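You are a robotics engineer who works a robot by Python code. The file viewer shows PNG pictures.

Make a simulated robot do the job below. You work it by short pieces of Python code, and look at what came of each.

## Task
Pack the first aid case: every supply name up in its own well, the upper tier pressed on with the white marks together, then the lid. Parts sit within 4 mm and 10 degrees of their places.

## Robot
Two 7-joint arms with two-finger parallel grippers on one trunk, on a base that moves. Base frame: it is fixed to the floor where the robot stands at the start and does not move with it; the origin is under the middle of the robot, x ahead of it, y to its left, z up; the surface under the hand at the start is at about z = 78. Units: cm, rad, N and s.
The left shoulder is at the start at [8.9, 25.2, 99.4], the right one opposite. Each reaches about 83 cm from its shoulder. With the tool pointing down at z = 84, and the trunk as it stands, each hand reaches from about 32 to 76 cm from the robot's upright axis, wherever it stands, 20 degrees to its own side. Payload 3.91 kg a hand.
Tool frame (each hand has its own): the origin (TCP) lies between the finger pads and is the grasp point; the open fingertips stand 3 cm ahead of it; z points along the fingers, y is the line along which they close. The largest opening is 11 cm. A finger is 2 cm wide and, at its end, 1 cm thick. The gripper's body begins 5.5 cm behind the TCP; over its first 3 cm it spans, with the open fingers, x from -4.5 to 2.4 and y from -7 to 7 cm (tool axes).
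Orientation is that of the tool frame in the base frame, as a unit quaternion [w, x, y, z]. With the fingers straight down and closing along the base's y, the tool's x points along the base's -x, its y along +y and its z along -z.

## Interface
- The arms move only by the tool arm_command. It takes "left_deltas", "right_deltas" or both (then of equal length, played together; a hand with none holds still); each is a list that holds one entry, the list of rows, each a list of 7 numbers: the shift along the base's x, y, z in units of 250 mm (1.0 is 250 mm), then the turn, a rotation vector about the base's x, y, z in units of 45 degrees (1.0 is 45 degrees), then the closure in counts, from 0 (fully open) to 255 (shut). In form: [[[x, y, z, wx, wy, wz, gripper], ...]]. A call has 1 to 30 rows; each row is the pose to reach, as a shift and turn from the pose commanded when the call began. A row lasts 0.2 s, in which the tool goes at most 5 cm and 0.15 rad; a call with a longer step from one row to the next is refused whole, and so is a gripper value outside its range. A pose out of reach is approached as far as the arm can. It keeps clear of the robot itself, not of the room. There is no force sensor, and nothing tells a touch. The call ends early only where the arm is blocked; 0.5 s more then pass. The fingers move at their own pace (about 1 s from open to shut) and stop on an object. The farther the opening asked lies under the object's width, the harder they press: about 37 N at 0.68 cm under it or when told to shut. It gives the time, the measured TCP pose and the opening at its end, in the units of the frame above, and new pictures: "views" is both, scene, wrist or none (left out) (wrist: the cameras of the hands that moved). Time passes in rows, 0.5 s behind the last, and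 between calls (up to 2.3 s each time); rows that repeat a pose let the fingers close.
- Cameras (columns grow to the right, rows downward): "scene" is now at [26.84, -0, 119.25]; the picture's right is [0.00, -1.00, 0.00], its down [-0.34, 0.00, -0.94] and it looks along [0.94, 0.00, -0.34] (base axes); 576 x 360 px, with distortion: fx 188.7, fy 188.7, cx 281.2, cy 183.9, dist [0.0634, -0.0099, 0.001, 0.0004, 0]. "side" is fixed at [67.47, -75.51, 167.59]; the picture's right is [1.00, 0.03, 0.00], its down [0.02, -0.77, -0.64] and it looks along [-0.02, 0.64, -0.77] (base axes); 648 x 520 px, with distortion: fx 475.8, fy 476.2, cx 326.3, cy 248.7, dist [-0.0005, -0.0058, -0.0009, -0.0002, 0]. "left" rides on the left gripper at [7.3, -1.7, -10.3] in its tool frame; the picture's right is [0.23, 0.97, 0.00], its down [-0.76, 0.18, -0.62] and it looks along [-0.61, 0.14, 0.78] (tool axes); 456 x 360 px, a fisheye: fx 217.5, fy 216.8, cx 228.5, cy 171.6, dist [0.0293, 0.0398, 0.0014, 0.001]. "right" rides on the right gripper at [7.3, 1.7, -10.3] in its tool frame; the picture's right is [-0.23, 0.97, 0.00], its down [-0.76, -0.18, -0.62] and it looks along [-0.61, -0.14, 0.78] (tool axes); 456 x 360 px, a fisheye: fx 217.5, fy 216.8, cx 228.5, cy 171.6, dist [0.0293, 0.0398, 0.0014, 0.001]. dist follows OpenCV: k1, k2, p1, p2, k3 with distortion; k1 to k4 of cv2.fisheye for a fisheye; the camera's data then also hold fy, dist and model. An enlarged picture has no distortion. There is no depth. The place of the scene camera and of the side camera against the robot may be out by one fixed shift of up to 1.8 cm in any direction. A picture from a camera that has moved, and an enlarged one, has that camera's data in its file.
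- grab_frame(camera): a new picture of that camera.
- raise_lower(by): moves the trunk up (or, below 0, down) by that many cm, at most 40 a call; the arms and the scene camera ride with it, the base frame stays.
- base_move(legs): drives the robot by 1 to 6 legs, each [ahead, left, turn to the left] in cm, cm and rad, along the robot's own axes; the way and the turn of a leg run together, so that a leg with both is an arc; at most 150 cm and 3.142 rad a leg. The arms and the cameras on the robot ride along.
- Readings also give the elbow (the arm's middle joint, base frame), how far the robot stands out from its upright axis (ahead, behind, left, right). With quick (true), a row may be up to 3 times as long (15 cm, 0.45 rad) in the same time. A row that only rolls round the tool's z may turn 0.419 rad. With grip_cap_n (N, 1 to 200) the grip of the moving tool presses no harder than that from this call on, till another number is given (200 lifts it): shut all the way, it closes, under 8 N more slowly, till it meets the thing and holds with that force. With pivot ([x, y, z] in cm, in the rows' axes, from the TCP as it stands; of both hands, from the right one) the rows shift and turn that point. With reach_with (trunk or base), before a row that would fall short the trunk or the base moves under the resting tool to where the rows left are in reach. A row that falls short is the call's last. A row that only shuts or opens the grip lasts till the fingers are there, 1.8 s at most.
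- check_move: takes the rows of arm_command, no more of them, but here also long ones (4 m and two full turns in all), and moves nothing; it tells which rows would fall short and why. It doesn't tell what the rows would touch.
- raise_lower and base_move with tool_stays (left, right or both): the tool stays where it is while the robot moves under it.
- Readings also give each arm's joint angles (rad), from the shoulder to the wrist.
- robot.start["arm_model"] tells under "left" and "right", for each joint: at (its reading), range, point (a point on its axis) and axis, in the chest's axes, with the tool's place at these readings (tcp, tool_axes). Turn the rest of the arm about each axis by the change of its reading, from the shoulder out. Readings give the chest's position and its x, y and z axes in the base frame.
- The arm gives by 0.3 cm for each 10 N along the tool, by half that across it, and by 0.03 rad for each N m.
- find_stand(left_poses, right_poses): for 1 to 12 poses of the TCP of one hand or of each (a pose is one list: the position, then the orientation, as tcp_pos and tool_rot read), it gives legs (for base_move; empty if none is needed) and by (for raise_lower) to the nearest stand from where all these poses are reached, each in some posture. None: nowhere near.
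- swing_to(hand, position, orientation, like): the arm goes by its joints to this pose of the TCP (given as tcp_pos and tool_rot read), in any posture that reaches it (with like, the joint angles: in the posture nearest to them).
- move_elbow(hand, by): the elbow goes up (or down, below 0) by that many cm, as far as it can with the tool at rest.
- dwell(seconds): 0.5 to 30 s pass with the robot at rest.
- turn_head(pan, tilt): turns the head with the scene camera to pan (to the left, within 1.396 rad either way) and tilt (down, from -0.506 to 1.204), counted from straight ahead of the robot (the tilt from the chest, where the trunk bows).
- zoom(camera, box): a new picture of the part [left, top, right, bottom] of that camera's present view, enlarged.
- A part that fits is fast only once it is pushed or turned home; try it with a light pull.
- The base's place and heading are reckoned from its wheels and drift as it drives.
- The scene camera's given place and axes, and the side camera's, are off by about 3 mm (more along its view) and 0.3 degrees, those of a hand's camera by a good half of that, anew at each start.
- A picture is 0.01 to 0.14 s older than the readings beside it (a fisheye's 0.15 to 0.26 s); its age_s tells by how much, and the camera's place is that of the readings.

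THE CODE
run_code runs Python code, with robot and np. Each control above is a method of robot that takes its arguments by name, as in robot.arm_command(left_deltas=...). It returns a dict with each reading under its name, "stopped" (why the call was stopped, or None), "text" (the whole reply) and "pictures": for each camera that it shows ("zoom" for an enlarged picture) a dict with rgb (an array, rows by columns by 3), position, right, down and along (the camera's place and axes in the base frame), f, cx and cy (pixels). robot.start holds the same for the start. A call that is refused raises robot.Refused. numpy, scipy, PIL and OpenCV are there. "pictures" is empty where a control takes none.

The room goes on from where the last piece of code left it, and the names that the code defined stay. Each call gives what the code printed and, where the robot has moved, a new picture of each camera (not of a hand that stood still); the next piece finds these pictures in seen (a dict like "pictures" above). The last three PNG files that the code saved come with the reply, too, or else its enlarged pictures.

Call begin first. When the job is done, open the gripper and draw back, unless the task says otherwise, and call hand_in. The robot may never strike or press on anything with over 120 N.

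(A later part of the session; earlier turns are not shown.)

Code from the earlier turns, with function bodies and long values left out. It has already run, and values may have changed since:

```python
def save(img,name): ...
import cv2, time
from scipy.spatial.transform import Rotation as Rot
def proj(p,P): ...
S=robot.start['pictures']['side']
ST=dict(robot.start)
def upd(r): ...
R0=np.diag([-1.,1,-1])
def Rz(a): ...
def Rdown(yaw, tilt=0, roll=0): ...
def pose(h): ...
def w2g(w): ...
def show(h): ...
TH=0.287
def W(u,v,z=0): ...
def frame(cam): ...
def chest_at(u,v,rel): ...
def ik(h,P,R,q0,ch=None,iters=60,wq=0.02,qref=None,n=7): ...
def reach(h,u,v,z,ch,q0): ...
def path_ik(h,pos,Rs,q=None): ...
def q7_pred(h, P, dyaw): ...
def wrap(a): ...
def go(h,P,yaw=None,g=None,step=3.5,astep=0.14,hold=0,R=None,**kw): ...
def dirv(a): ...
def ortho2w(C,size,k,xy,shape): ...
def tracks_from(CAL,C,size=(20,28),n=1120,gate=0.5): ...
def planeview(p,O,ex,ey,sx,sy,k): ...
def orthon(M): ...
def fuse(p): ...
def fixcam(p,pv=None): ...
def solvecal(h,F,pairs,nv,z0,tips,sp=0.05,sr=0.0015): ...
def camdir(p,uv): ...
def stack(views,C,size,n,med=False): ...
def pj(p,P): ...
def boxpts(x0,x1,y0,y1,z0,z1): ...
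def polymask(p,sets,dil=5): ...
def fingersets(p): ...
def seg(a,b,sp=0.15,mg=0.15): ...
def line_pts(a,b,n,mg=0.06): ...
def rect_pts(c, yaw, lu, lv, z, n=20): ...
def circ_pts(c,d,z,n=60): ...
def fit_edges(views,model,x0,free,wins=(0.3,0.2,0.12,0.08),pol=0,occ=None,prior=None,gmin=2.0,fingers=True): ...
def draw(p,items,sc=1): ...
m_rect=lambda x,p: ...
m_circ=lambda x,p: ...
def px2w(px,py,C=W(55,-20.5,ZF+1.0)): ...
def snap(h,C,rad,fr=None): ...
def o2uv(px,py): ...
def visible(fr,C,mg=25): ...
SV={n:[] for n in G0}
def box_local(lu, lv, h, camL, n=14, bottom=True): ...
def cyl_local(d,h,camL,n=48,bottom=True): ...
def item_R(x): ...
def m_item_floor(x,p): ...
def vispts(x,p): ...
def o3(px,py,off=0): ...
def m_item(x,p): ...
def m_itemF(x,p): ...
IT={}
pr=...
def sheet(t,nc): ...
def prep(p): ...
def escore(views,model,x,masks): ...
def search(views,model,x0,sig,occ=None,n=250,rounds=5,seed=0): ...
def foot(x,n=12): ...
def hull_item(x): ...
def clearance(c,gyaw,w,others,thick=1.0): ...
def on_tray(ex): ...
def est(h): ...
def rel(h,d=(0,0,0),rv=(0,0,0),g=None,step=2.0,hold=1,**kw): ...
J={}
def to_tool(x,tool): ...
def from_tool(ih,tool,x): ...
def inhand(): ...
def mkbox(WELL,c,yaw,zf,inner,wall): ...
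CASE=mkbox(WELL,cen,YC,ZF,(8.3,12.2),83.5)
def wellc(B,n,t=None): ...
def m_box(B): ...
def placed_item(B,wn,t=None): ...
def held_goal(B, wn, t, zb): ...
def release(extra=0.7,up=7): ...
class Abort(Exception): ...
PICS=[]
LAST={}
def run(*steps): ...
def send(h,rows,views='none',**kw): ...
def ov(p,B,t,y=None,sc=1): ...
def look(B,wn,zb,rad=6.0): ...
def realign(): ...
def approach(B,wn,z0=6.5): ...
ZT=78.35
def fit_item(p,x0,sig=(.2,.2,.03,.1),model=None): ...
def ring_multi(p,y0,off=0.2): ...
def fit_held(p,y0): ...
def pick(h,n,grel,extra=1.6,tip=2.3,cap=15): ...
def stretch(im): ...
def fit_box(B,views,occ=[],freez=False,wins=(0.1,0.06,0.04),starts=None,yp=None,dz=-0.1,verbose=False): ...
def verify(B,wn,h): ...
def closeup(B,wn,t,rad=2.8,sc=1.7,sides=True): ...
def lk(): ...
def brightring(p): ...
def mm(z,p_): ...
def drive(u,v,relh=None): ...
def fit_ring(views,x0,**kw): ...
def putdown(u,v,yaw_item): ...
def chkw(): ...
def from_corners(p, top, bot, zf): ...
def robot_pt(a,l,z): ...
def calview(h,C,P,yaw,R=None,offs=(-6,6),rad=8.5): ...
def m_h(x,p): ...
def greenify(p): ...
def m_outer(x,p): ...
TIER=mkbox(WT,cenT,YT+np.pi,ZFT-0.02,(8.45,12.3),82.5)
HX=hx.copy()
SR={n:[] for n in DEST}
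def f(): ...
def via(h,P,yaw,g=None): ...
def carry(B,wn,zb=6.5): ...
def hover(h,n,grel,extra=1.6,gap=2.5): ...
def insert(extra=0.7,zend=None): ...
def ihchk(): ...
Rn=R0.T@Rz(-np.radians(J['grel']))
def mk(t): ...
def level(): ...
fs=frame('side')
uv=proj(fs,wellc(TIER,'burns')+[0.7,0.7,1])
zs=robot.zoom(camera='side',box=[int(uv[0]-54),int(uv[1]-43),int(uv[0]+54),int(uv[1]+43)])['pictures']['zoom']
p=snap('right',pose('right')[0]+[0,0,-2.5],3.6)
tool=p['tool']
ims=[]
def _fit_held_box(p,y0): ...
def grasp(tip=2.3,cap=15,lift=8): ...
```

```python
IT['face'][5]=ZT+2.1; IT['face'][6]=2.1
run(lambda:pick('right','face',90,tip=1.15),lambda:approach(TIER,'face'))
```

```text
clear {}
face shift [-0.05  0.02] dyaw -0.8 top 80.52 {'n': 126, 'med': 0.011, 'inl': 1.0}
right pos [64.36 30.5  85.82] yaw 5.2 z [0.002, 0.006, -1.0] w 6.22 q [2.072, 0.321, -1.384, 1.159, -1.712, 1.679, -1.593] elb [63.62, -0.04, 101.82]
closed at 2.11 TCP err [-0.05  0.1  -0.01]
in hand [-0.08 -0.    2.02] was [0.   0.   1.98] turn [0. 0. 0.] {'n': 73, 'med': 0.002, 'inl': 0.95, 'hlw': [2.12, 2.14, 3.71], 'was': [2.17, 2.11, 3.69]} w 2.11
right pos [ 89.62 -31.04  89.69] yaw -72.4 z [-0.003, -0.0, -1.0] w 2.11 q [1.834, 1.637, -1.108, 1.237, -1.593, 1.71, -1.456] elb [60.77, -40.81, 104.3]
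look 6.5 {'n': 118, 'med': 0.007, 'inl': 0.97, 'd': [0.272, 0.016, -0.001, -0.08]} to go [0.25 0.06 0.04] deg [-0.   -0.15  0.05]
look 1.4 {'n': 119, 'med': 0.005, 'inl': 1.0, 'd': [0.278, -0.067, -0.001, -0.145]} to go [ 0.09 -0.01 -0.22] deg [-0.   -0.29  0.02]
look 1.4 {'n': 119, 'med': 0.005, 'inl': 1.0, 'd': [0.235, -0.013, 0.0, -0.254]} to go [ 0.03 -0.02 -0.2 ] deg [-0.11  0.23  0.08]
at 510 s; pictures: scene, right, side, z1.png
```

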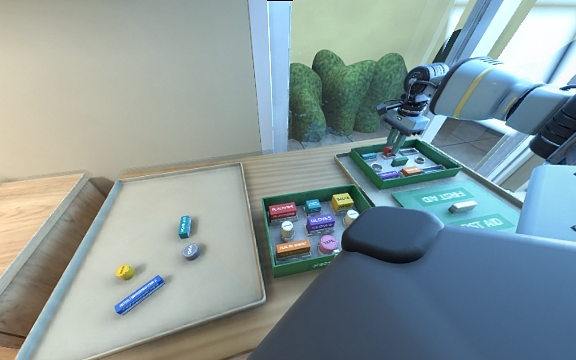

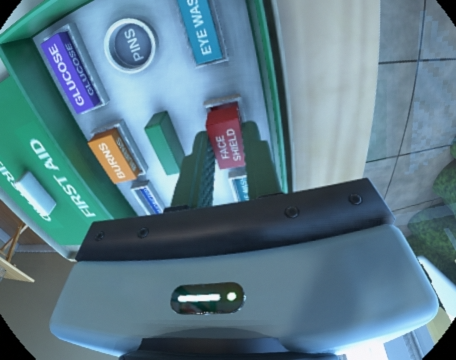

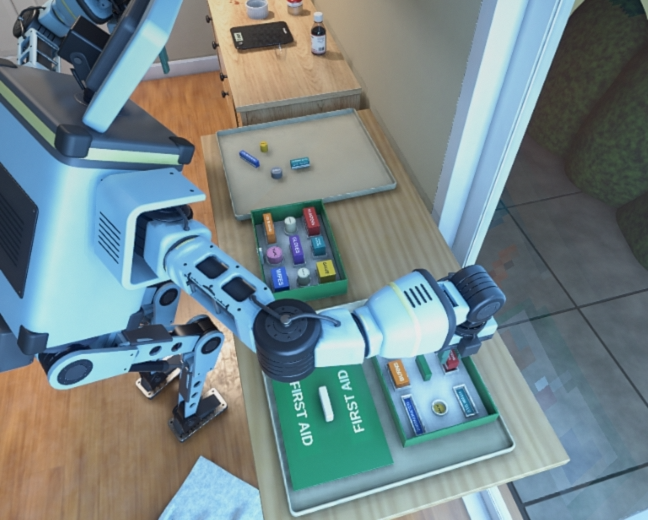

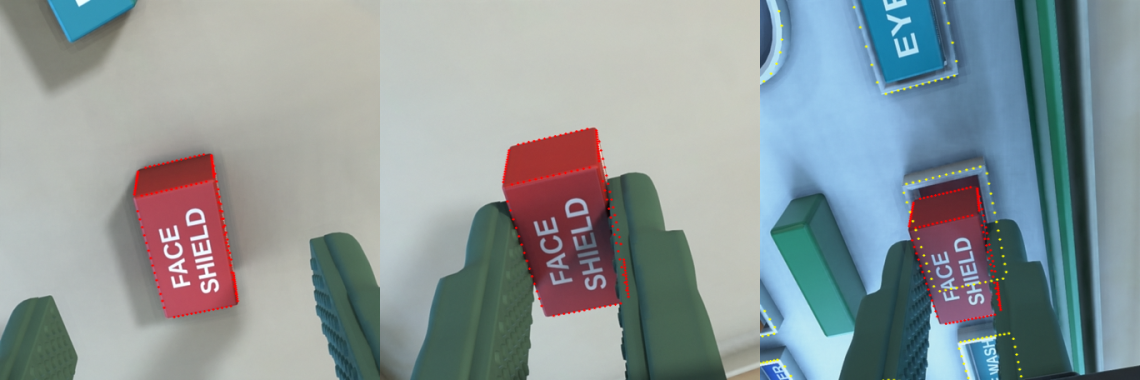

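```python
def side_shift(fs=None):
    fs=frame('side') if fs is None else fs
    a=cv2.cvtColor(S['rgb'],cv2.COLOR_RGB2GRAY).astype(np.float32); b=cv2.cvtColor(fs['rgb'],cv2.COLOR_RGB2GRAY).astype(np.float32); out={}
    for n,(u,v) in dict(tier_fr=(494,414),tier_nr=(405,441),lid=(292,486),lid2=(390,462),tray2=(510,446),tray2b=(297,510),case=(345,290),case2=(270,303),tray1=(392,185),table=(565,460)).items():
        T=a[v-9:v+9,u-9:u+9]; Wm=np.array([[1,0,u-9],[0,1,v-9]],np.float32)
        try: cc,Wm=cv2.findTransformECC(T,b,Wm,cv2.MOTION_TRANSLATION,(3,60,1e-4),None,1); out[n]=(round(float(Wm[0,2]-u+9),2),round(float(Wm[1,2]-v+9),2),round(cc,2))
        except cv2.error: out[n]=None
    return out
print(side_shift()); print(ST['chest position'],ST['robot x, y, heading'])
```

```text
{'tier_fr': (0.61, 0.25, 0.98), 'tier_nr': (1.08, 0.16, 0.95), 'lid': (-0.12, -0.24, 0.99), 'lid2': (-0.15, -0.51, 0.99), 'tray2': (0.13, 0.04, 1.0), 'tray2b': (-0.05, 0.12, 0.99), 'case': (0.19, 0.04, 0.99), 'case2': (1.54, -0.79, 0.4), 'tray1': (0.06, -0.24, 0.96), 'table': (0.06, 0.13, 1.0)}
[16.28, -2.51, 104.66] [12.08, -6.98, 0.817]
at 510 s; pictures: none, as the robot has not moved
```

```python
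def shiftbox(B,d):
    B['c']=B['c']+np.array(d[:2])
    if B is TIER: HX[:2]=B['c']
shiftbox(TIER,(0.2,-0.02))
IT['eyeA'][[5,6]]=[ZT+2.2,2.2]
run(insert,lambda:pick('right','eyeA',90,tip=1.2),lambda:approach(TIER,'eye2'))
```

```text
tip above bottom 1.14, release at 0.06
look 0.5 {'n': 128, 'med': 0.004, 'inl': 0.94, 'd': [-0.027, 0.002, -0.0, -0.224]} to go [-0.06 -0.05 -0.31] deg [0.02 0.38 0.14]
ABORT off in the well
at 511 s; pictures: scene, right, side, z1.png
```

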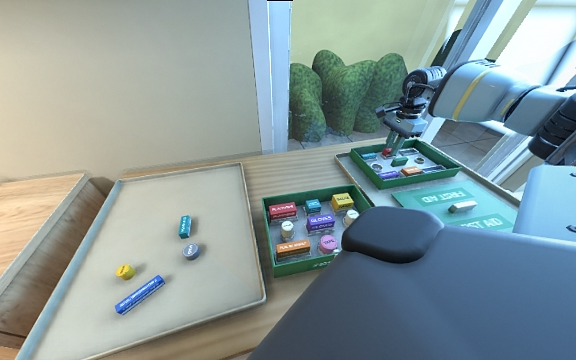

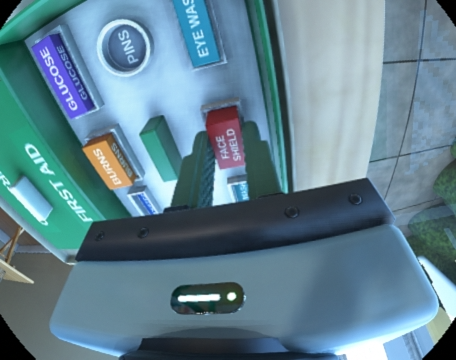

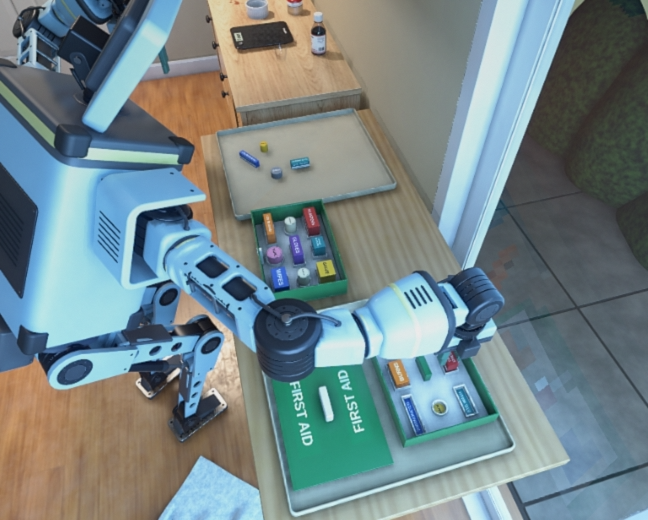

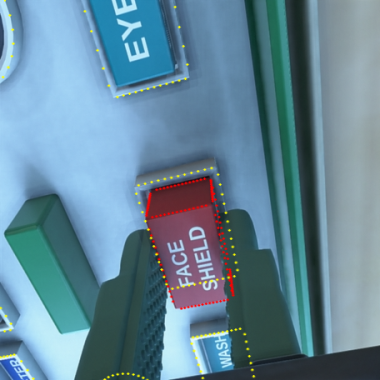

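```python
show('right'); upd(robot.dwell(seconds=1.0)); show('right')
def sidezoom(C,k=3):
    fs=frame('side'); uv=proj(fs,C); zs=robot.zoom(camera='side',box=[int(uv[0]-54),int(uv[1]-43),int(uv[0]+54),int(uv[1]+43)])['pictures']['zoom']
    return cv2.resize(zs['rgb'][130:390,162:486],None,fx=k,fy=k,interpolation=cv2.INTER_CUBIC)
d,rv,im=look(TIER,'face',0.5)
ims=closeup(TIER,'face',J['t'],rad=3.2,sides=False,sc=1.5)
save(ims[0],'z1.png'); save(sidezoom(wellc(TIER,'face')+[0.7,0.7,1],2.5),'z2.png')
```

```text
right pos [ 89.83 -30.87  83.99] yaw -72.4 z [0.007, -0.0, -1.0] w 2.11 q [1.726, 1.642, -1.203, 1.244, -1.524, 1.515, -1.452] elb [60.68, -40.87, 104.49]
right pos [ 89.86 -31.    83.97] yaw -72.4 z [0.003, 0.0, -1.0] w 2.11 q [1.724, 1.641, -1.206, 1.243, -1.522, 1.513, -1.454] elb [60.68, -40.87, 104.49]
look 0.5 {'n': 117, 'med': 0.004, 'inl': 0.93, 'd': [0.105, -0.041, 0.001, -0.042]} to go [-0.05 -0.03 -0.01] deg [-0.02  0.12  0.16]
at 512 s; pictures: scene, side, z1.png, z2.png
```

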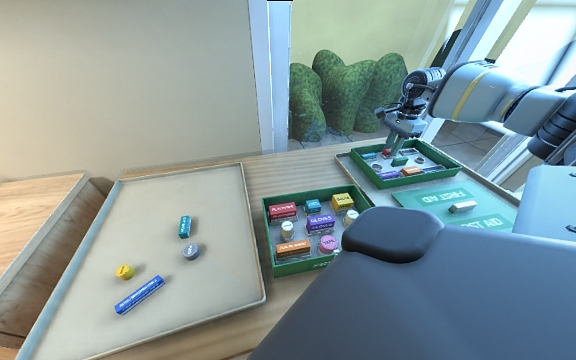

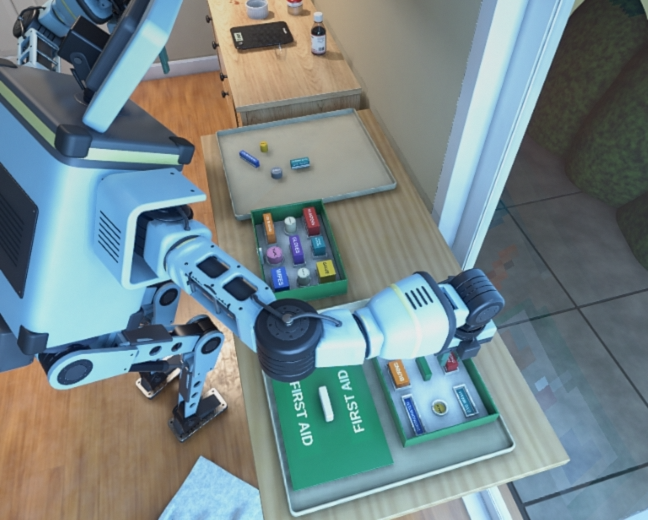

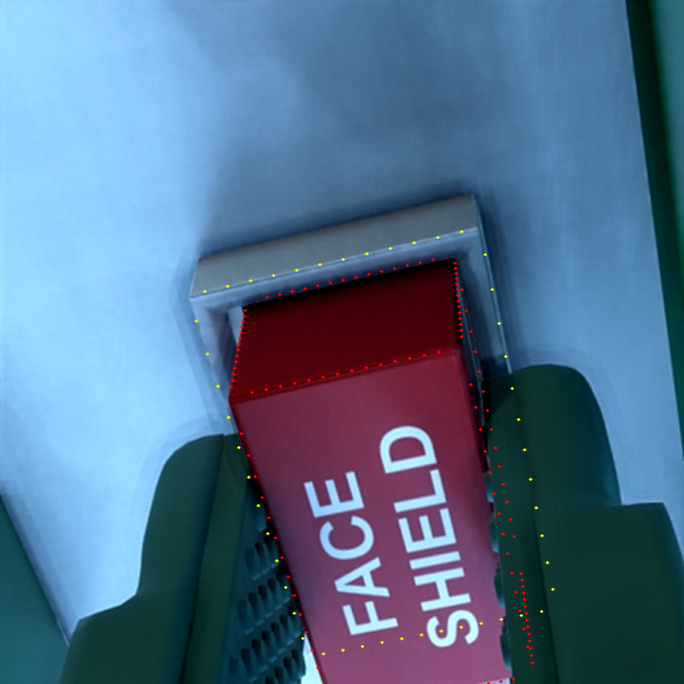

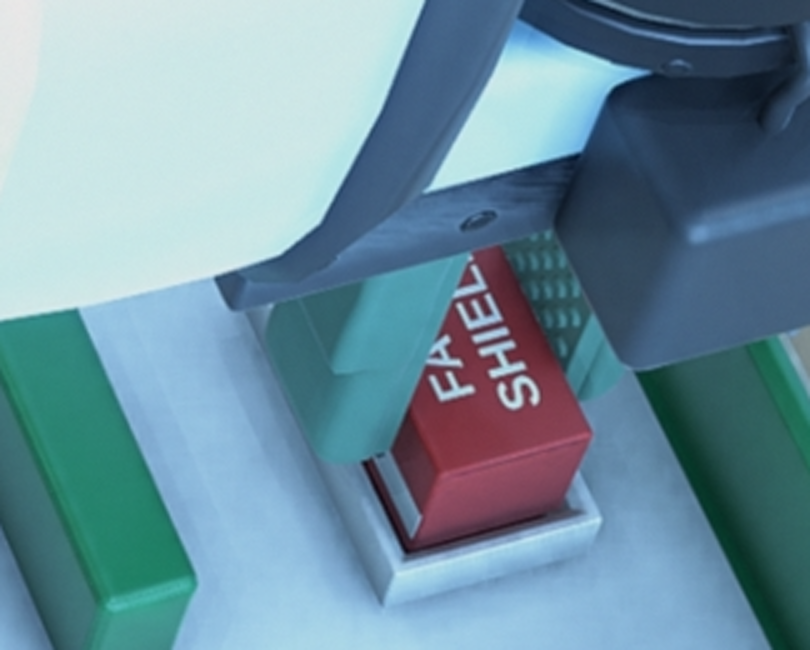

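```python
_look=look
def look(B,wn,zb,rad=6.0):
    upd(robot.dwell(seconds=0.5)); return _look(B,wn,zb,rad)
rel('right',[-0.03,-0.02,-0.42],step=0.25,hold=1)
run(lambda:PICS.append(release()),lambda:pick('right','eyeA',90,tip=1.2),lambda:approach(TIER,'eye2'))
```

```text
opened to 2.83
verify box {'n': 123, 'med': 0.004, 'inl': 0.96, 'd': [0.191, 0.049, 0.002, -0.009]} | item off [ 0.04 -0.04 -0.28] yaw 0.1 {'n': 64, 'med': 0.009, 'inl': 0.92}
clear {}
eyeA shift [0.14 0.13] dyaw 0.2 top 80.52 {'n': 126, 'med': 0.005, 'inl': 0.87}
right pos [56.14 28.45 86.02] yaw 17.6 z [-0.001, 0.006, -1.0] w 5.73 q [2.122, 0.363, -1.468, 1.492, -1.614, 1.651, -1.504] elb [64.3, -1.42, 102.83]
closed at 1.63 TCP err [0.15 0.04 0.05]
in hand [0.14 0.   2.11] was [0.   0.   2.03] turn [-0.  0. -0.] {'n': 78, 'med': 0.003, 'inl': 0.97, 'hlw': [2.12, 1.65, 5.09], 'was': [2.17, 1.62, 5.07]} w 1.63
right pos [ 92.03 -38.92  89.97] yaw -72.4 z [0.006, -0.002, -1.0] w 1.63 q [2.005, 1.597, -1.203, 0.918, -1.7, 1.737, -1.747] elb [61.52, -39.91, 104.08]
look 6.5 {'n': 185, 'med': 0.006, 'inl': 1.0, 'd': [0.126, -0.135, 0.001, -0.114]} to go [ 0.36  0.07 -0.13] deg [0.14 0.28 0.23]
look 1.4 {'n': 178, 'med': 0.005, 'inl': 0.99, 'd': [0.147, -0.096, 0.002, -0.098]} to go [-0.22  0.06 -0.04] deg [-0.34 -0.29 -0.28]
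look 1.4 {'n': 178, 'med': 0.006, 'inl': 0.99, 'd': [0.17, -0.194, 0.001, -0.195]} to go [-0.04 -0.05  0.02] deg [ 0.03 -0.2   0.08]
at 539 s; pictures: scene, right, side, z1.png
```

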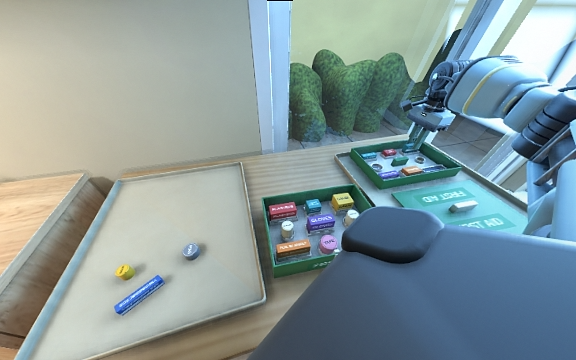

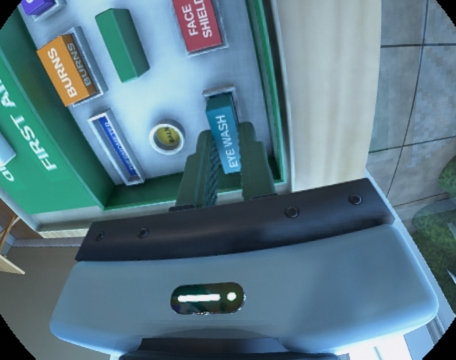

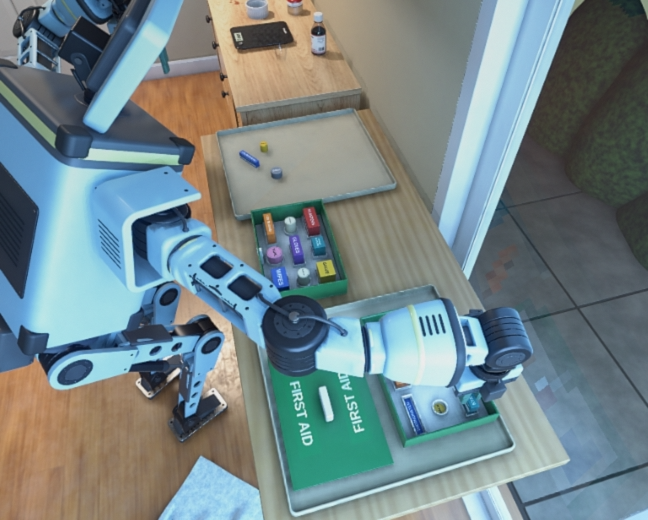

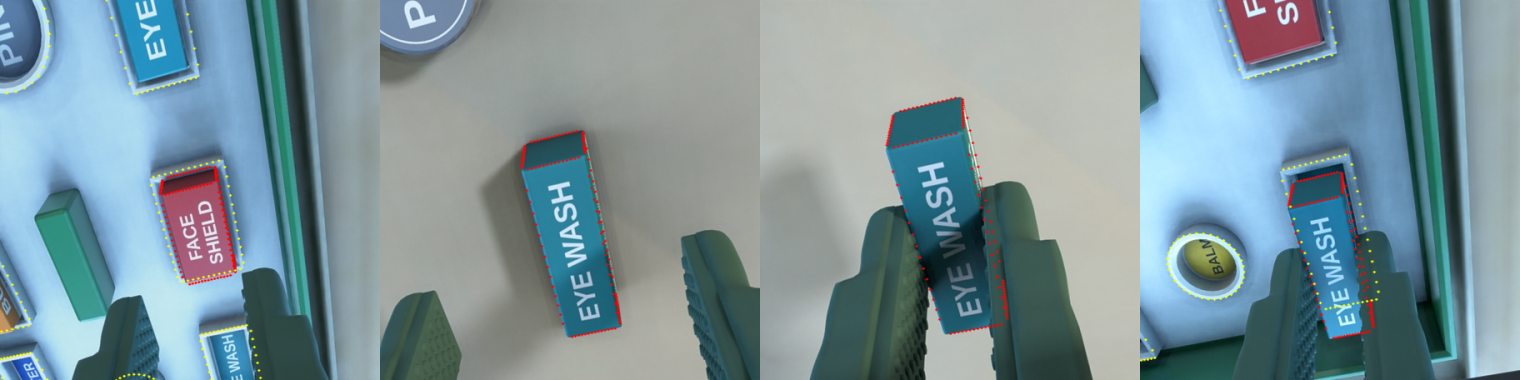

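```python
shiftbox(TIER,(0.13,-0.06))
IT['therm'][[3,5,6]]=[1.36,ZT+1.85,1.85]
run(insert,lambda:pick('right','therm',90,tip=0.95),lambda:approach(TIER,'therm'))
print(side_shift())
```

```text
tip above bottom 1.23, release at 0.00
look 0.5 {'n': 176, 'med': 0.005, 'inl': 0.97, 'd': [0.031, -0.074, 0.002, -0.14]} to go [-0.02  0.07  0.01] deg [ 0.04 -0.28  0.09]
opened to 2.33
verify box {'n': 196, 'med': 0.004, 'inl': 1.0, 'd': [0.085, -0.075, -0.001, -0.025]} | item off [ 0.06 -0.09 -0.08] yaw 0.2 {'n': 64, 'med': 0.01, 'inl': 1.0}
clear {}
therm shift [-0.19  0.15] dyaw -1.4 top 80.29 {'n': 124, 'med': 0.009, 'inl': 0.88}
right pos [41.62 29.9  85.65] yaw -39.8 z [-0.002, 0.005, -1.0] w 5.43 q [2.114, 0.131, -1.471, 1.609, -1.618, 1.662, -0.155] elb [59.55, 4.81, 101.75]
closed at 1.3 TCP err [-0.05 -0.1   0.06]
in hand [-0.03  0.01  2.09] was [0.   0.   2.01] turn [ 0. -0. -0.] {'n': 75, 'med': 0.004, 'inl': 0.99, 'hlw': [1.9, 1.36, 6.84], 'was': [1.94, 1.36, 6.84]} w 1.3
right pos [ 82.65 -41.91  89.66] yaw -72.6 z [0.0, 0.0, -1.0] w 1.3 q [1.976, 1.965, -1.333, 1.421, -1.511, 1.648, -1.593] elb [52.39, -47.31, 106.2]
look 6.5 {'n': 148, 'med': 0.005, 'inl': 1.0, 'd': [-0.088, -0.043, -0.0, -0.097]} to go [-0.07  0.02 -0.01] deg [-0.11 -0.04  0.16]
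look 1.4 {'n': 145, 'med': 0.004, 'inl': 1.0, 'd': [-0.152, -0.035, -0.001, -0.124]} to go [-0.03  0.11  0.  ] deg [-0.12 -0.03  0.2 ]
look 1.4 {'n': 144, 'med': 0.004, 'inl': 1.0, 'd': [-0.107, -0.038, 0.0, -0.209]} to go [-0.02  0.01  0.01] deg [-0.    0.02 -0.31]
{'tier_fr': (0.7, 0.15, 0.97), 'tier_nr': (0.93, 0.61, 0.75), 'lid': (-0.11, -0.11, 0.99), 'lid2': (-0.26, -0.94, 0.98), 'tray2': (0.16, 0.03, 1.0), 'tray2b': (-0.09, 0.11, 0.98), 'case': (-0.08, -0.34, 0.97), 'case2': (0.22, 0.06, 0.96), 'tray1': (0.12, -0.12, 0.98), 'table': (0.05, 0.14, 1.0)}
at 570 s; pictures: scene, right, side, z1.png
```

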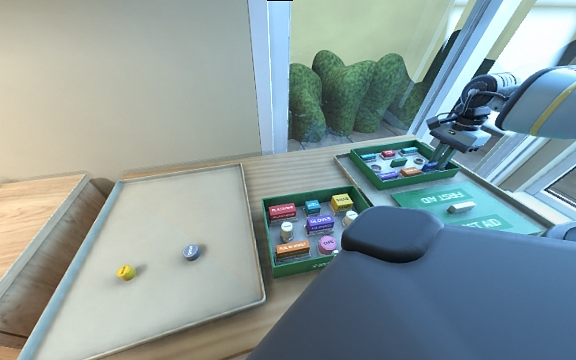

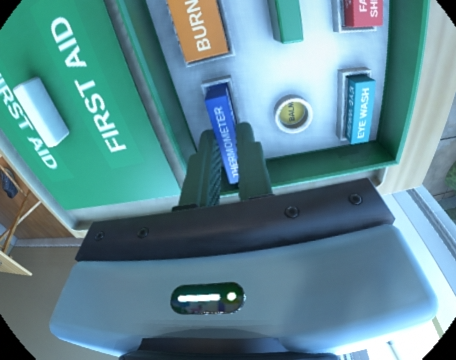

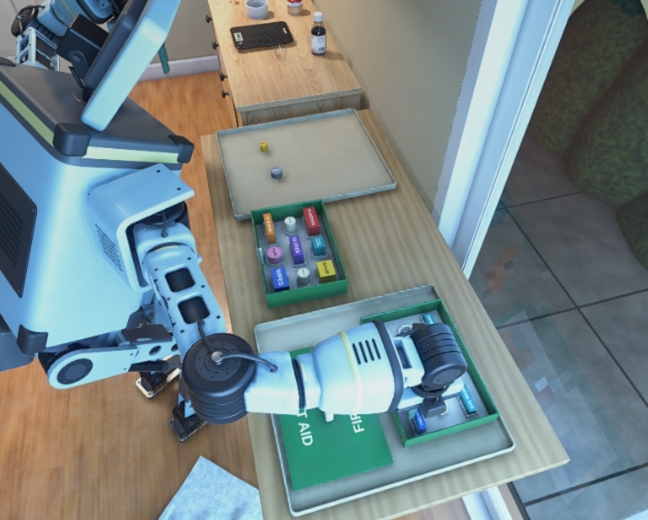

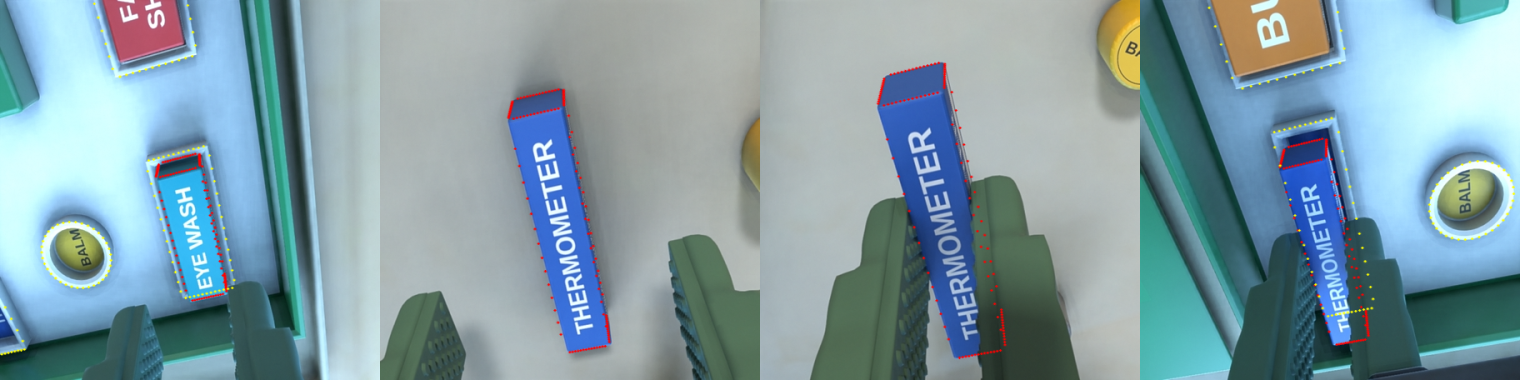

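```python
RING=0.858; IT['pins'][[3,5,6]]=[3.03,ZT+2.05,2.05]; IT['pins'][:2]=[49.93,24.55]
def fit_item(p,x0,sig=(.2,.2,.03,.1),model=None):
    x0=np.array(x0,float); rd=x0[4]==0; model=model or m_itemF
    if rd: x,i=ring_multi(p,x0,0.25)
    else:
        x,s=search([p],model,x0,[sig[0],sig[1],sig[2],0,0,sig[3],0],n=100)
        x,i=fit_edges([p],model,x,[0,1,2,5],wins=(0.07,0.04),prior=pr)
    LAST['fi']=i
    return x,i
run(insert,lambda:pick('right','pins',90,tip=1.05),lambda:approach(TIER,'pins')); print(J['zb'],J['x'])
```

```text
tip above bottom 0.99, release at 0.21
look 0.5 {'n': 135, 'med': 0.003, 'inl': 0.99, 'd': [-0.12, -0.023, 0.001, -0.113]} to go [-0.01 -0.04 -0.03] deg [-0.01  0.   -0.32]
opened to 2.02
verify box {'n': 164, 'med': 0.004, 'inl': 1.0, 'd': [-0.183, -0.051, -0.0, -0.064]} | item off [0.02 0.   0.08] yaw 0.8 {'n': 56, 'med': 0.008, 'inl': 0.86}
clear {}
pins shift [0.04 0.04] dyaw 0.0 top 80.23 {'n': 72, 'med': 0.001, 'inl': 1.0}
right pos [49.86 24.45 85.95] yaw 13.3 z [-0.002, 0.004, -1.0] w 7.11 q [2.1, 0.401, -1.463, 1.768, -1.609, 1.662, -1.196] elb [64.97, -2.5, 102.08]
closed at 3.04 TCP err [-0.02 -0.09  0.06]
in hand [-0.05 -0.01  2.2 ] was [0.   0.   2.17] turn [ 0. -0. -0.] {'n': 64, 'med': 0.0, 'inl': 1.0, 'tilt': [-3.8, 0.4]} w 3.04
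right pos [ 82.59 -25.28  89.9 ] yaw -72.6 z [-0.004, -0.002, -1.0] w 3.04 q [1.988, 1.749, -1.262, 1.66, -1.527, 1.707, -1.14] elb [58.26, -43.63, 104.64]
look 6.5 {'n': 130, 'med': 0.006, 'inl': 0.99, 'd': [-0.148, 0.101, 0.0, -0.125]} to go [-0.09  0.33 -0.19] deg [ 0.1  -0.24  0.29]
look 1.4 {'n': 106, 'med': 0.004, 'inl': 0.97, 'd': [-0.149, 0.177, -0.0, -0.146]} to go [0.07 0.05 0.02] deg [-0.01  0.34 -0.27]
look 1.4 {'n': 104, 'med': 0.004, 'inl': 0.97, 'd': [-0.168, 0.215, 0.001, -0.16]} to go [-0.05 -0.07  0.03] deg [ 0.1  -0.16 -0.26]
look 1.4 {'n': 105, 'med': 0.003, 'inl': 0.99, 'd': [-0.092, 0.106, 0.0, -0.245]} to go [0.03 0.04 0.03] deg [ 0.1  -0.24  0.27]
4.0933743670701785 [49.97 24.59 -1.34  3.03  0.   80.23  1.88]
at 600 s; pictures: scene, right, side, z1.png
```

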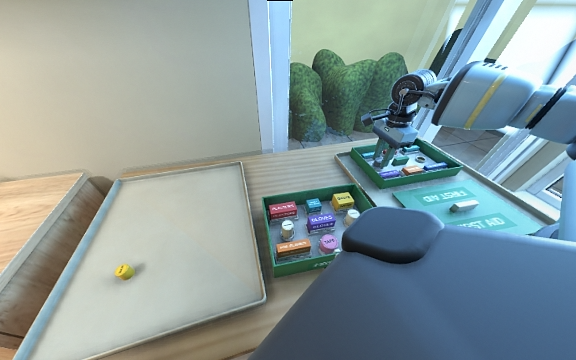

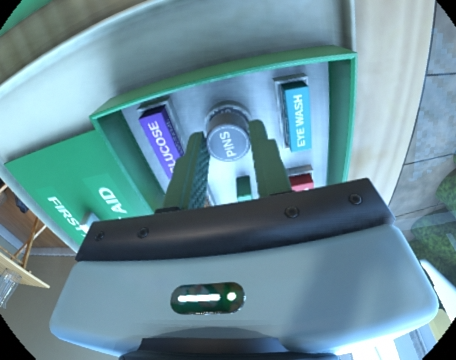

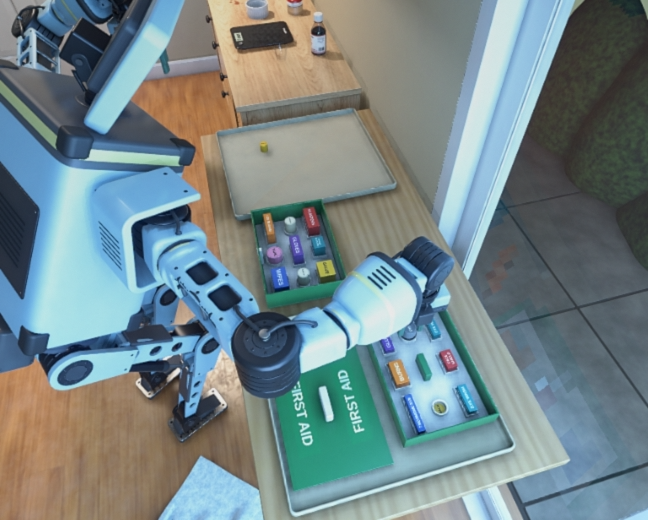

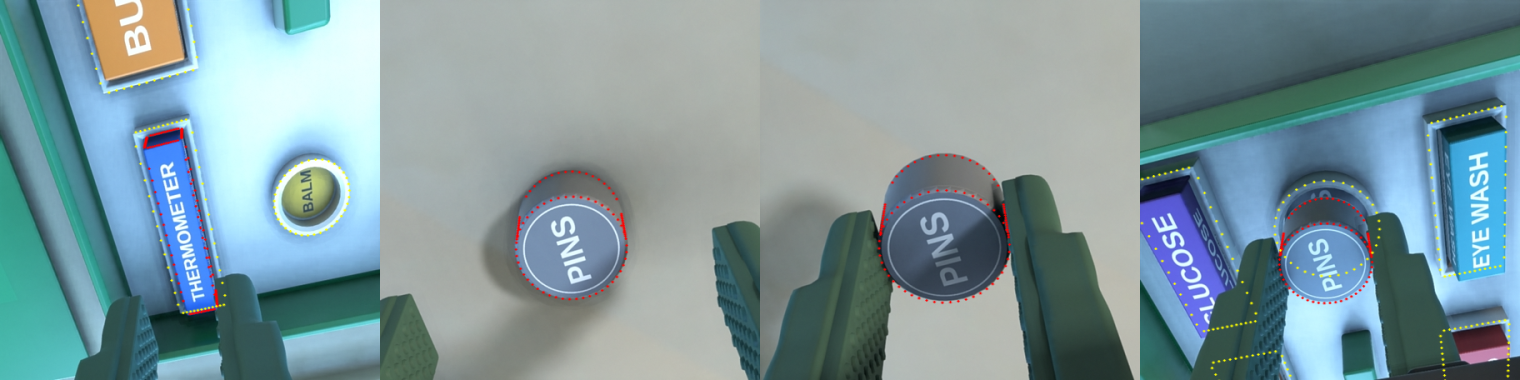

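```python
J['ih']=(np.array([-0.01,-0.01,2.13]),J['ih'][1]); J['x'][6]=1.96; J['x'][5]=ZT+1.96; IT['pins']=J['x']; RING=0.854
shiftbox(TIER,(-0.08,0.03))
def setbalm():
    global RING
    RING=0.842; IT['balm'][[3,5,6]]=[2.1,80.75,2.4]; IT['balm'][:2]=[45.2,35.35]
run(realign,insert,setbalm,lambda:pick('right','balm',90,tip=1.25),lambda:approach(TIER,'balm')); print(J['zb'],J['x'])
```

```text
look 1.4 {'n': 115, 'med': 0.004, 'inl': 0.98, 'd': [-0.006, 0.071, 0.001, -0.236]} to go [ 0.04 -0.01  0.05] deg [ 0.1  -0.24  0.26]
tip above bottom 1.09, release at 0.11
look 0.5 {'n': 97, 'med': 0.004, 'inl': 0.97, 'd': [-0.014, 0.126, 0.001, -0.196]} to go [-0.01 -0.01 -0.03] deg [ 0.1  -0.23  0.26]
opened to 3.73
verify box {'n': 124, 'med': 0.004, 'inl': 1.0, 'd': [-0.108, 0.058, 0.002, -0.058]} | item off [0.01 0.02 0.03] yaw 0.0 {'n': 72, 'med': 0.001, 'inl': 1.0}
clear {}
balm shift [-0.14  0.16] dyaw 0.0 top 80.74 {'n': 72, 'med': 0.001, 'inl': 1.0}
right pos [45.38 35.36 86.15] yaw -163.6 z [-0.002, 0.002, -1.0] w 6.2 q [2.175, 0.038, -1.494, 1.292, -1.587, 1.646, 1.782] elb [57.38, 6.77, 102.78]
closed at 2.06 TCP err [-0.1  -0.18  0.08]
in hand [ 0.18 -0.01  1.8 ] was [0.   0.   1.86] turn [ 0. -0. -0.] {'n': 51, 'med': 0.002, 'inl': 1.0, 'tilt': [-1.5, 0.5]} w 2.06
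right pos [ 87.27 -40.24  89.85] yaw -72.8 z [-0.001, -0.004, -1.0] w 2.06 q [1.993, 1.792, -1.236, 1.203, -1.595, 1.735, -1.641] elb [57.18, -43.86, 103.78]
look 6.5 {'n': 164, 'med': 0.007, 'inl': 1.0, 'd': [-0.047, -0.103, 0.001, -0.086]} to go [ 0.18 -0.28 -0.02] deg [ 0.24 -0.05  0.5 ]
look 1.4 {'n': 145, 'med': 0.008, 'inl': 1.0, 'd': [0.036, -0.057, -0.0, -0.172]} to go [-0.12  0.23  0.02] deg [-0.25 -0.08 -0.  ]
look 1.4 {'n': 132, 'med': 0.007, 'inl': 1.0, 'd': [-0.101, -0.088, 0.001, -0.117]} to go [-0.02  0.09  0.03] deg [-0.27 -0.14  0.03]
look 1.4 {'n': 133, 'med': 0.006, 'inl': 1.0, 'd': [0.052, -0.03, 0.0, -0.1]} to go [-0.   -0.01 -0.07] deg [ 0.01  0.02 -0.29]
4.3060048762224215 [45.06 35.51  1.86  2.1   0.   80.74  2.39]
at 631 s; pictures: scene, right, side, z1.png
```

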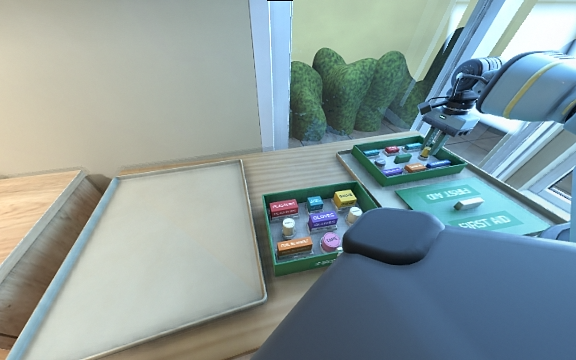

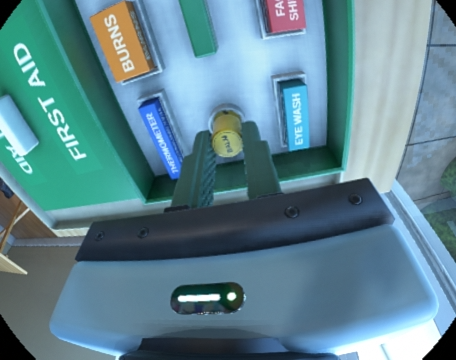

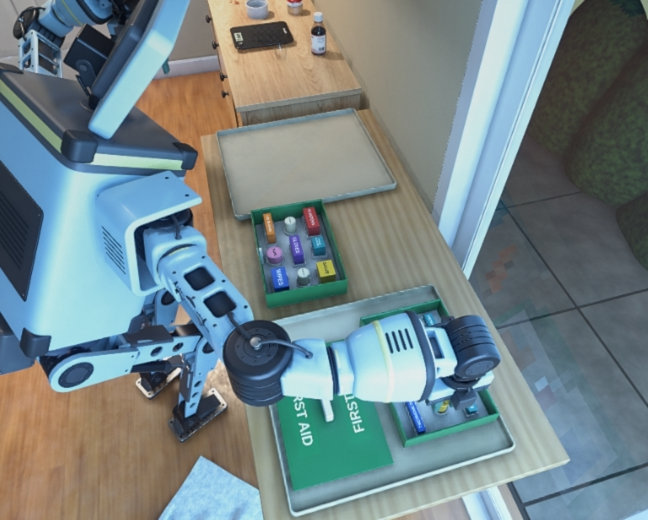

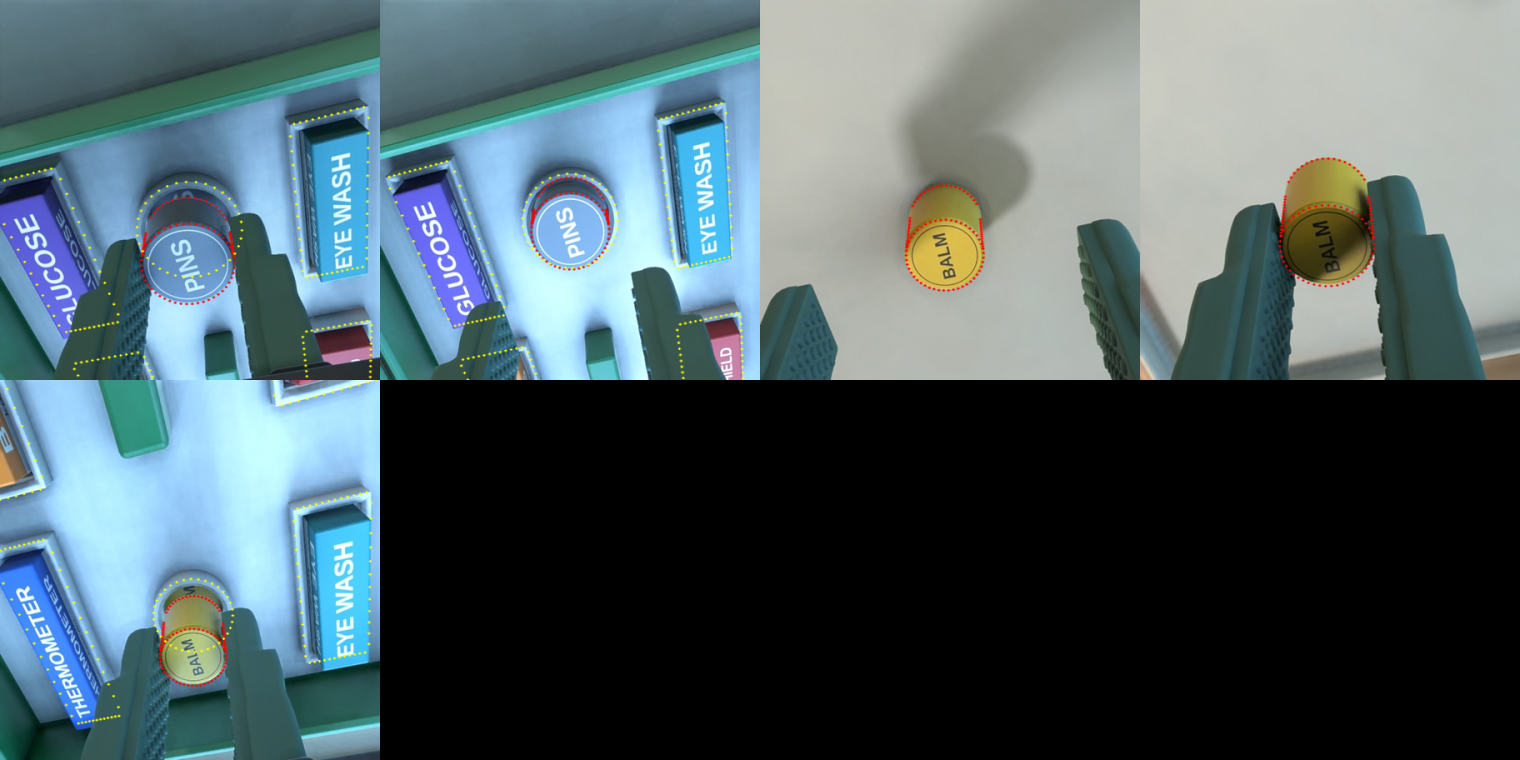

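```python
TV2=[]
def f():
    for dy in(-1.57,-3.14):
        y=TH+dy; go('right',np.r_[TIER['c'],95]-2*dirv(y),y,g=0,hold=5); fr=frame('right')
        TV2.extend([snap('right',np.r_[TIER['c'],81]+dv*W(0,1),9,fr) for dv in(-6,6)])
run(insert,f)
save(sheet([p['rgb'] for p in TV2],2),'z2.png')
print(ST['chest position'],ST['trunk travel left (down, up)'])
pts2=dict(tier=(72,-55,(83.2,92)),case=(54,-20.5,(88,97)),lid=(51.5,-57.5,(83,97)))
for st in [(9.6,-10.1,0.53),(8,-11,0.25),(7,-11,0.1),(5,-11,0.2)]:
    print('stand',st); ch=chest_at(*st); ch=(ch[0]+[0,0,3],ch[1])
    for n,(u,v,zs_) in pts2.items():
      s=''
      for zz in zs_:
        q,e,a,pts=ik('right',W(u,v,zz),Rdown(TH-1.57),[2.1,1.2,-1.4,1.5,-1.5,1.6,-0.5],ch); s+='  | %.1f %.2f %s'%(e,a,q)
      print('  ',n,s)
```

```text
tip above bottom 1.19, release at 0.01
look 0.5 {'n': 120, 'med': 0.005, 'inl': 0.99, 'd': [-0.023, -0.028, 0.001, -0.146]} to go [-0.01 -0.08 -0.09] deg [ 0.14  0.   -0.27]
opened to 2.8
verify box {'n': 132, 'med': 0.006, 'inl': 0.99, 'd': [-0.048, -0.152, 0.002, -0.079]} | item off [ 0.04 -0.03 -0.18] yaw 0.0 {'n': 64, 'med': 0.001, 'inl': 1.0}
[16.53, -2.32, 102.47] [-27.7, 23.7]
stand (9.6, -10.1, 0.53)
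   tier   | 0.0 0.00 [ 1.71  1.86 -1.26  1.53 -1.43  1.42 -1.36]  | 0.0 0.00 [ 1.41  1.94 -0.86  1.5  -1.31  1.55 -1.39]
   case   | 0.8 0.03 [ 2.2   1.41 -1.38  2.49 -1.41  1.69  0.08]  | 0.0 0.00 [ 2.38  1.33 -1.21  2.42 -1.13  1.88  0.12]
   lid   | 0.0 0.00 [ 1.79  2.48 -1.54  2.1  -1.4   1.21 -1.44]  | 0.0 0.00 [ 1.76  2.55 -1.13  2.01 -1.17  1.58 -1.5 ]
stand (8, -11, 0.25)
   tier   | 0.0 0.00 [ 2.14  1.31 -1.5   1.35 -1.59  1.58 -1.29]  | 0.0 0.00 [ 2.37  1.28 -1.53  1.31 -1.58  1.78 -1.3 ]
   case   | 0.0 0.00 [ 2.37  0.9  -1.61  2.22 -1.43  1.58 -0.01]  | 0.0 0.00 [ 2.54  0.88 -1.52  2.13 -1.21  1.72 -0.03]
   lid   | 0.0 0.00 [ 1.71  1.96 -1.25  2.08 -1.48  1.37 -1.18]  | 0.0 0.00 [ 1.38  2.12 -0.67  1.99 -1.15  1.54 -1.28]
stand (7, -11, 0.1)
   tier   | 0.0 0.00 [ 2.22  1.   -1.61  1.14 -1.55  1.55 -1.33]  | 0.0 0.00 [ 2.43  0.97 -1.68  1.09 -1.49  1.7  -1.35]
   case   | 0.0 0.00 [ 2.38  0.67 -1.64  2.03 -1.42  1.55 -0.12]  | 0.0 0.00 [ 2.54  0.65 -1.56  1.95 -1.23  1.67 -0.15]
   lid   | 0.0 0.00 [ 1.87  1.64 -1.27  1.99 -1.56  1.54 -1.12]  | 0.0 0.00 [ 2.14  1.55 -1.08  1.9  -1.43  1.97 -1.09]
stand (5, -11, 0.2)
   tier   | 0.0 0.00 [ 2.2   1.12 -1.58  1.13 -1.57  1.57 -1.36]  | 0.0 0.00 [ 2.42  1.09 -1.65  1.08 -1.54  1.73 -1.38]
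   case   | 0.0 0.00 [ 2.37  0.81 -1.63  2.06 -1.43  1.57 -0.12]  | 0.0 0.00 [ 2.54  0.78 -1.56  1.98 -1.25  1.7  -0.15]
   lid   | 0.0 0.00 [ 1.77  1.77 -1.22  1.97 -1.52  1.47 -1.16]  | 0.0 0.00 [ 1.82  1.7  -0.81  1.88 -1.4   1.92 -1.14]
at 642 s; pictures: scene, right, side, z1.png, z2.png
```

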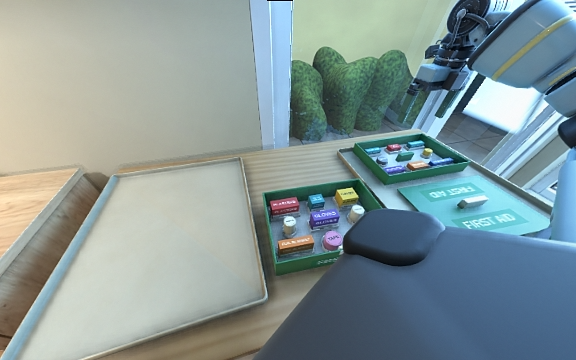

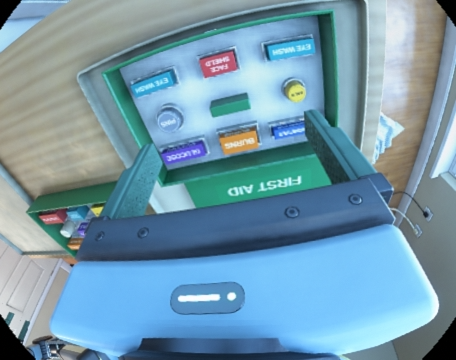

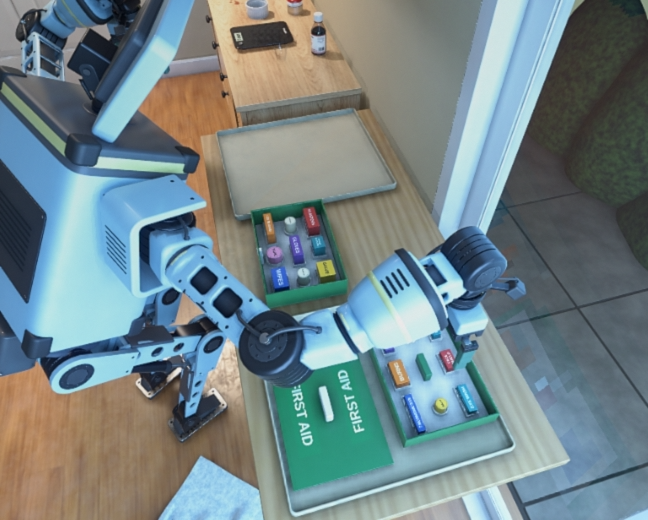

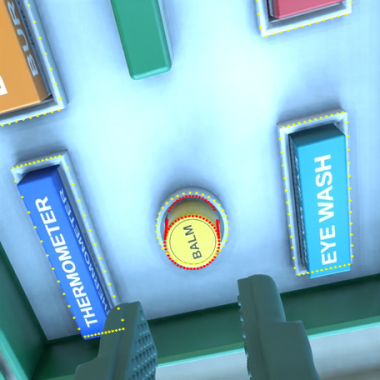

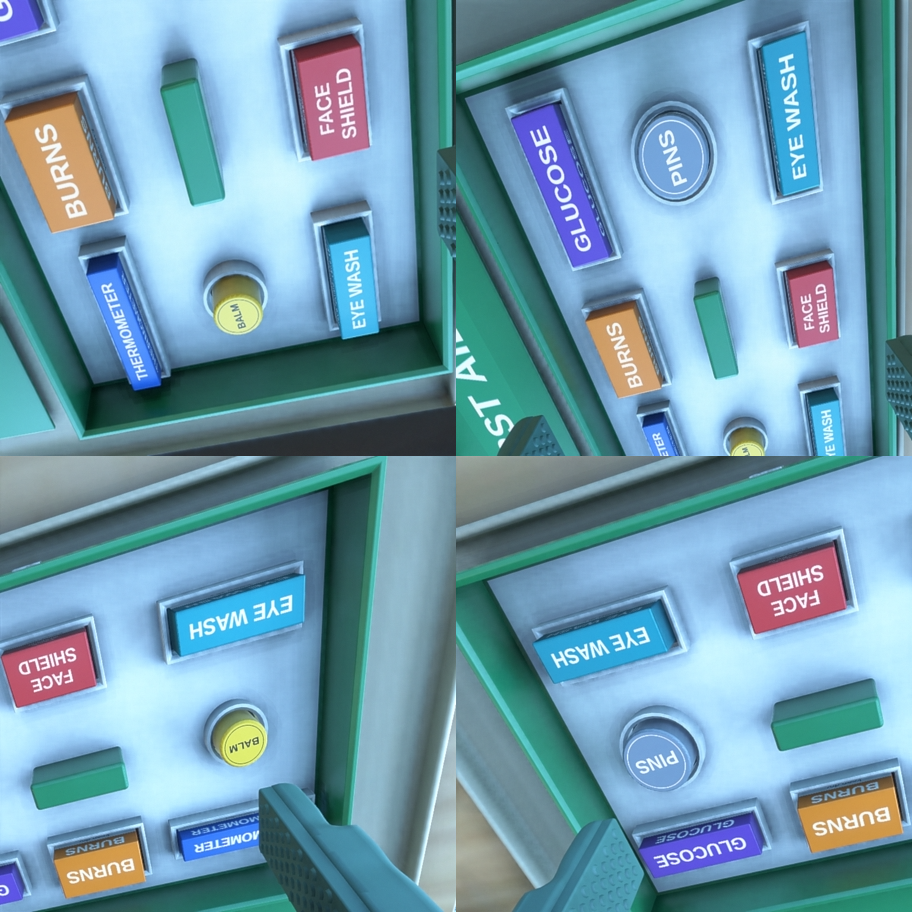

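```python
go('right',W(66,-35,99),TH-1.57)
r=drive(6.5,-10.5,0.2)
upd(robot.turn_head(pan=-0.5,tilt=0.85))
CV2=[]
def f():
    for dy,bk in((-1.57,2),(-0.2,3),(-3.0,2),(-1.57,9)):
        y=TH+dy; go('right',np.r_[CASE['c'],96]-bk*dirv(y),y,g=0,hold=5); fr=frame('right'); show('right')
        CV2.append([snap('right',np.r_[CASE['c'],82]+dv*W(0,1)+du*W(1,0),6.5,fr) for dv in(-7.5,7.5) for du in(-4.5,4.5)])
run(f)
t0=np.r_[CASE['c'],CASE['yaw'],CASE['zf']]
save(sheet([ov(p,CASE,t0) for p in CV2[0]],2),'z1.png')
```

```text
None [  6.12 -10.44] 0.196 []
right pos [57.22 -2.76 95.88] yaw -73.4 z [-0.001, -0.002, -1.0] w 11.0 q [2.046, 0.661, -1.058, 1.995, -1.468, 2.011, -0.044] elb [61.02, -30.46, 101.58]
right pos [54.75 -4.91 96.05] yaw 4.8 z [-0.0, 0.004, -1.0] w 11.0 q [2.159, 0.759, -1.185, 2.114, -1.365, 1.894, -1.354] elb [60.72, -33.59, 104.57]
right pos [59.64 -3.85 96.17] yaw -155.4 z [-0.003, 0.005, -1.0] w 11.0 q [2.227, 0.757, -1.292, 1.944, -1.4, 1.848, 1.272] elb [60.47, -33.37, 106.23]
right pos [55.11  4.07 95.79] yaw -73.4 z [0.001, 0.004, -1.0] w 11.0 q [2.176, 0.497, -1.241, 1.871, -1.457, 1.885, 0.017] elb [60.99, -24.75, 104.85]
at 665 s; pictures: scene, right, left, side, z1.png
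```

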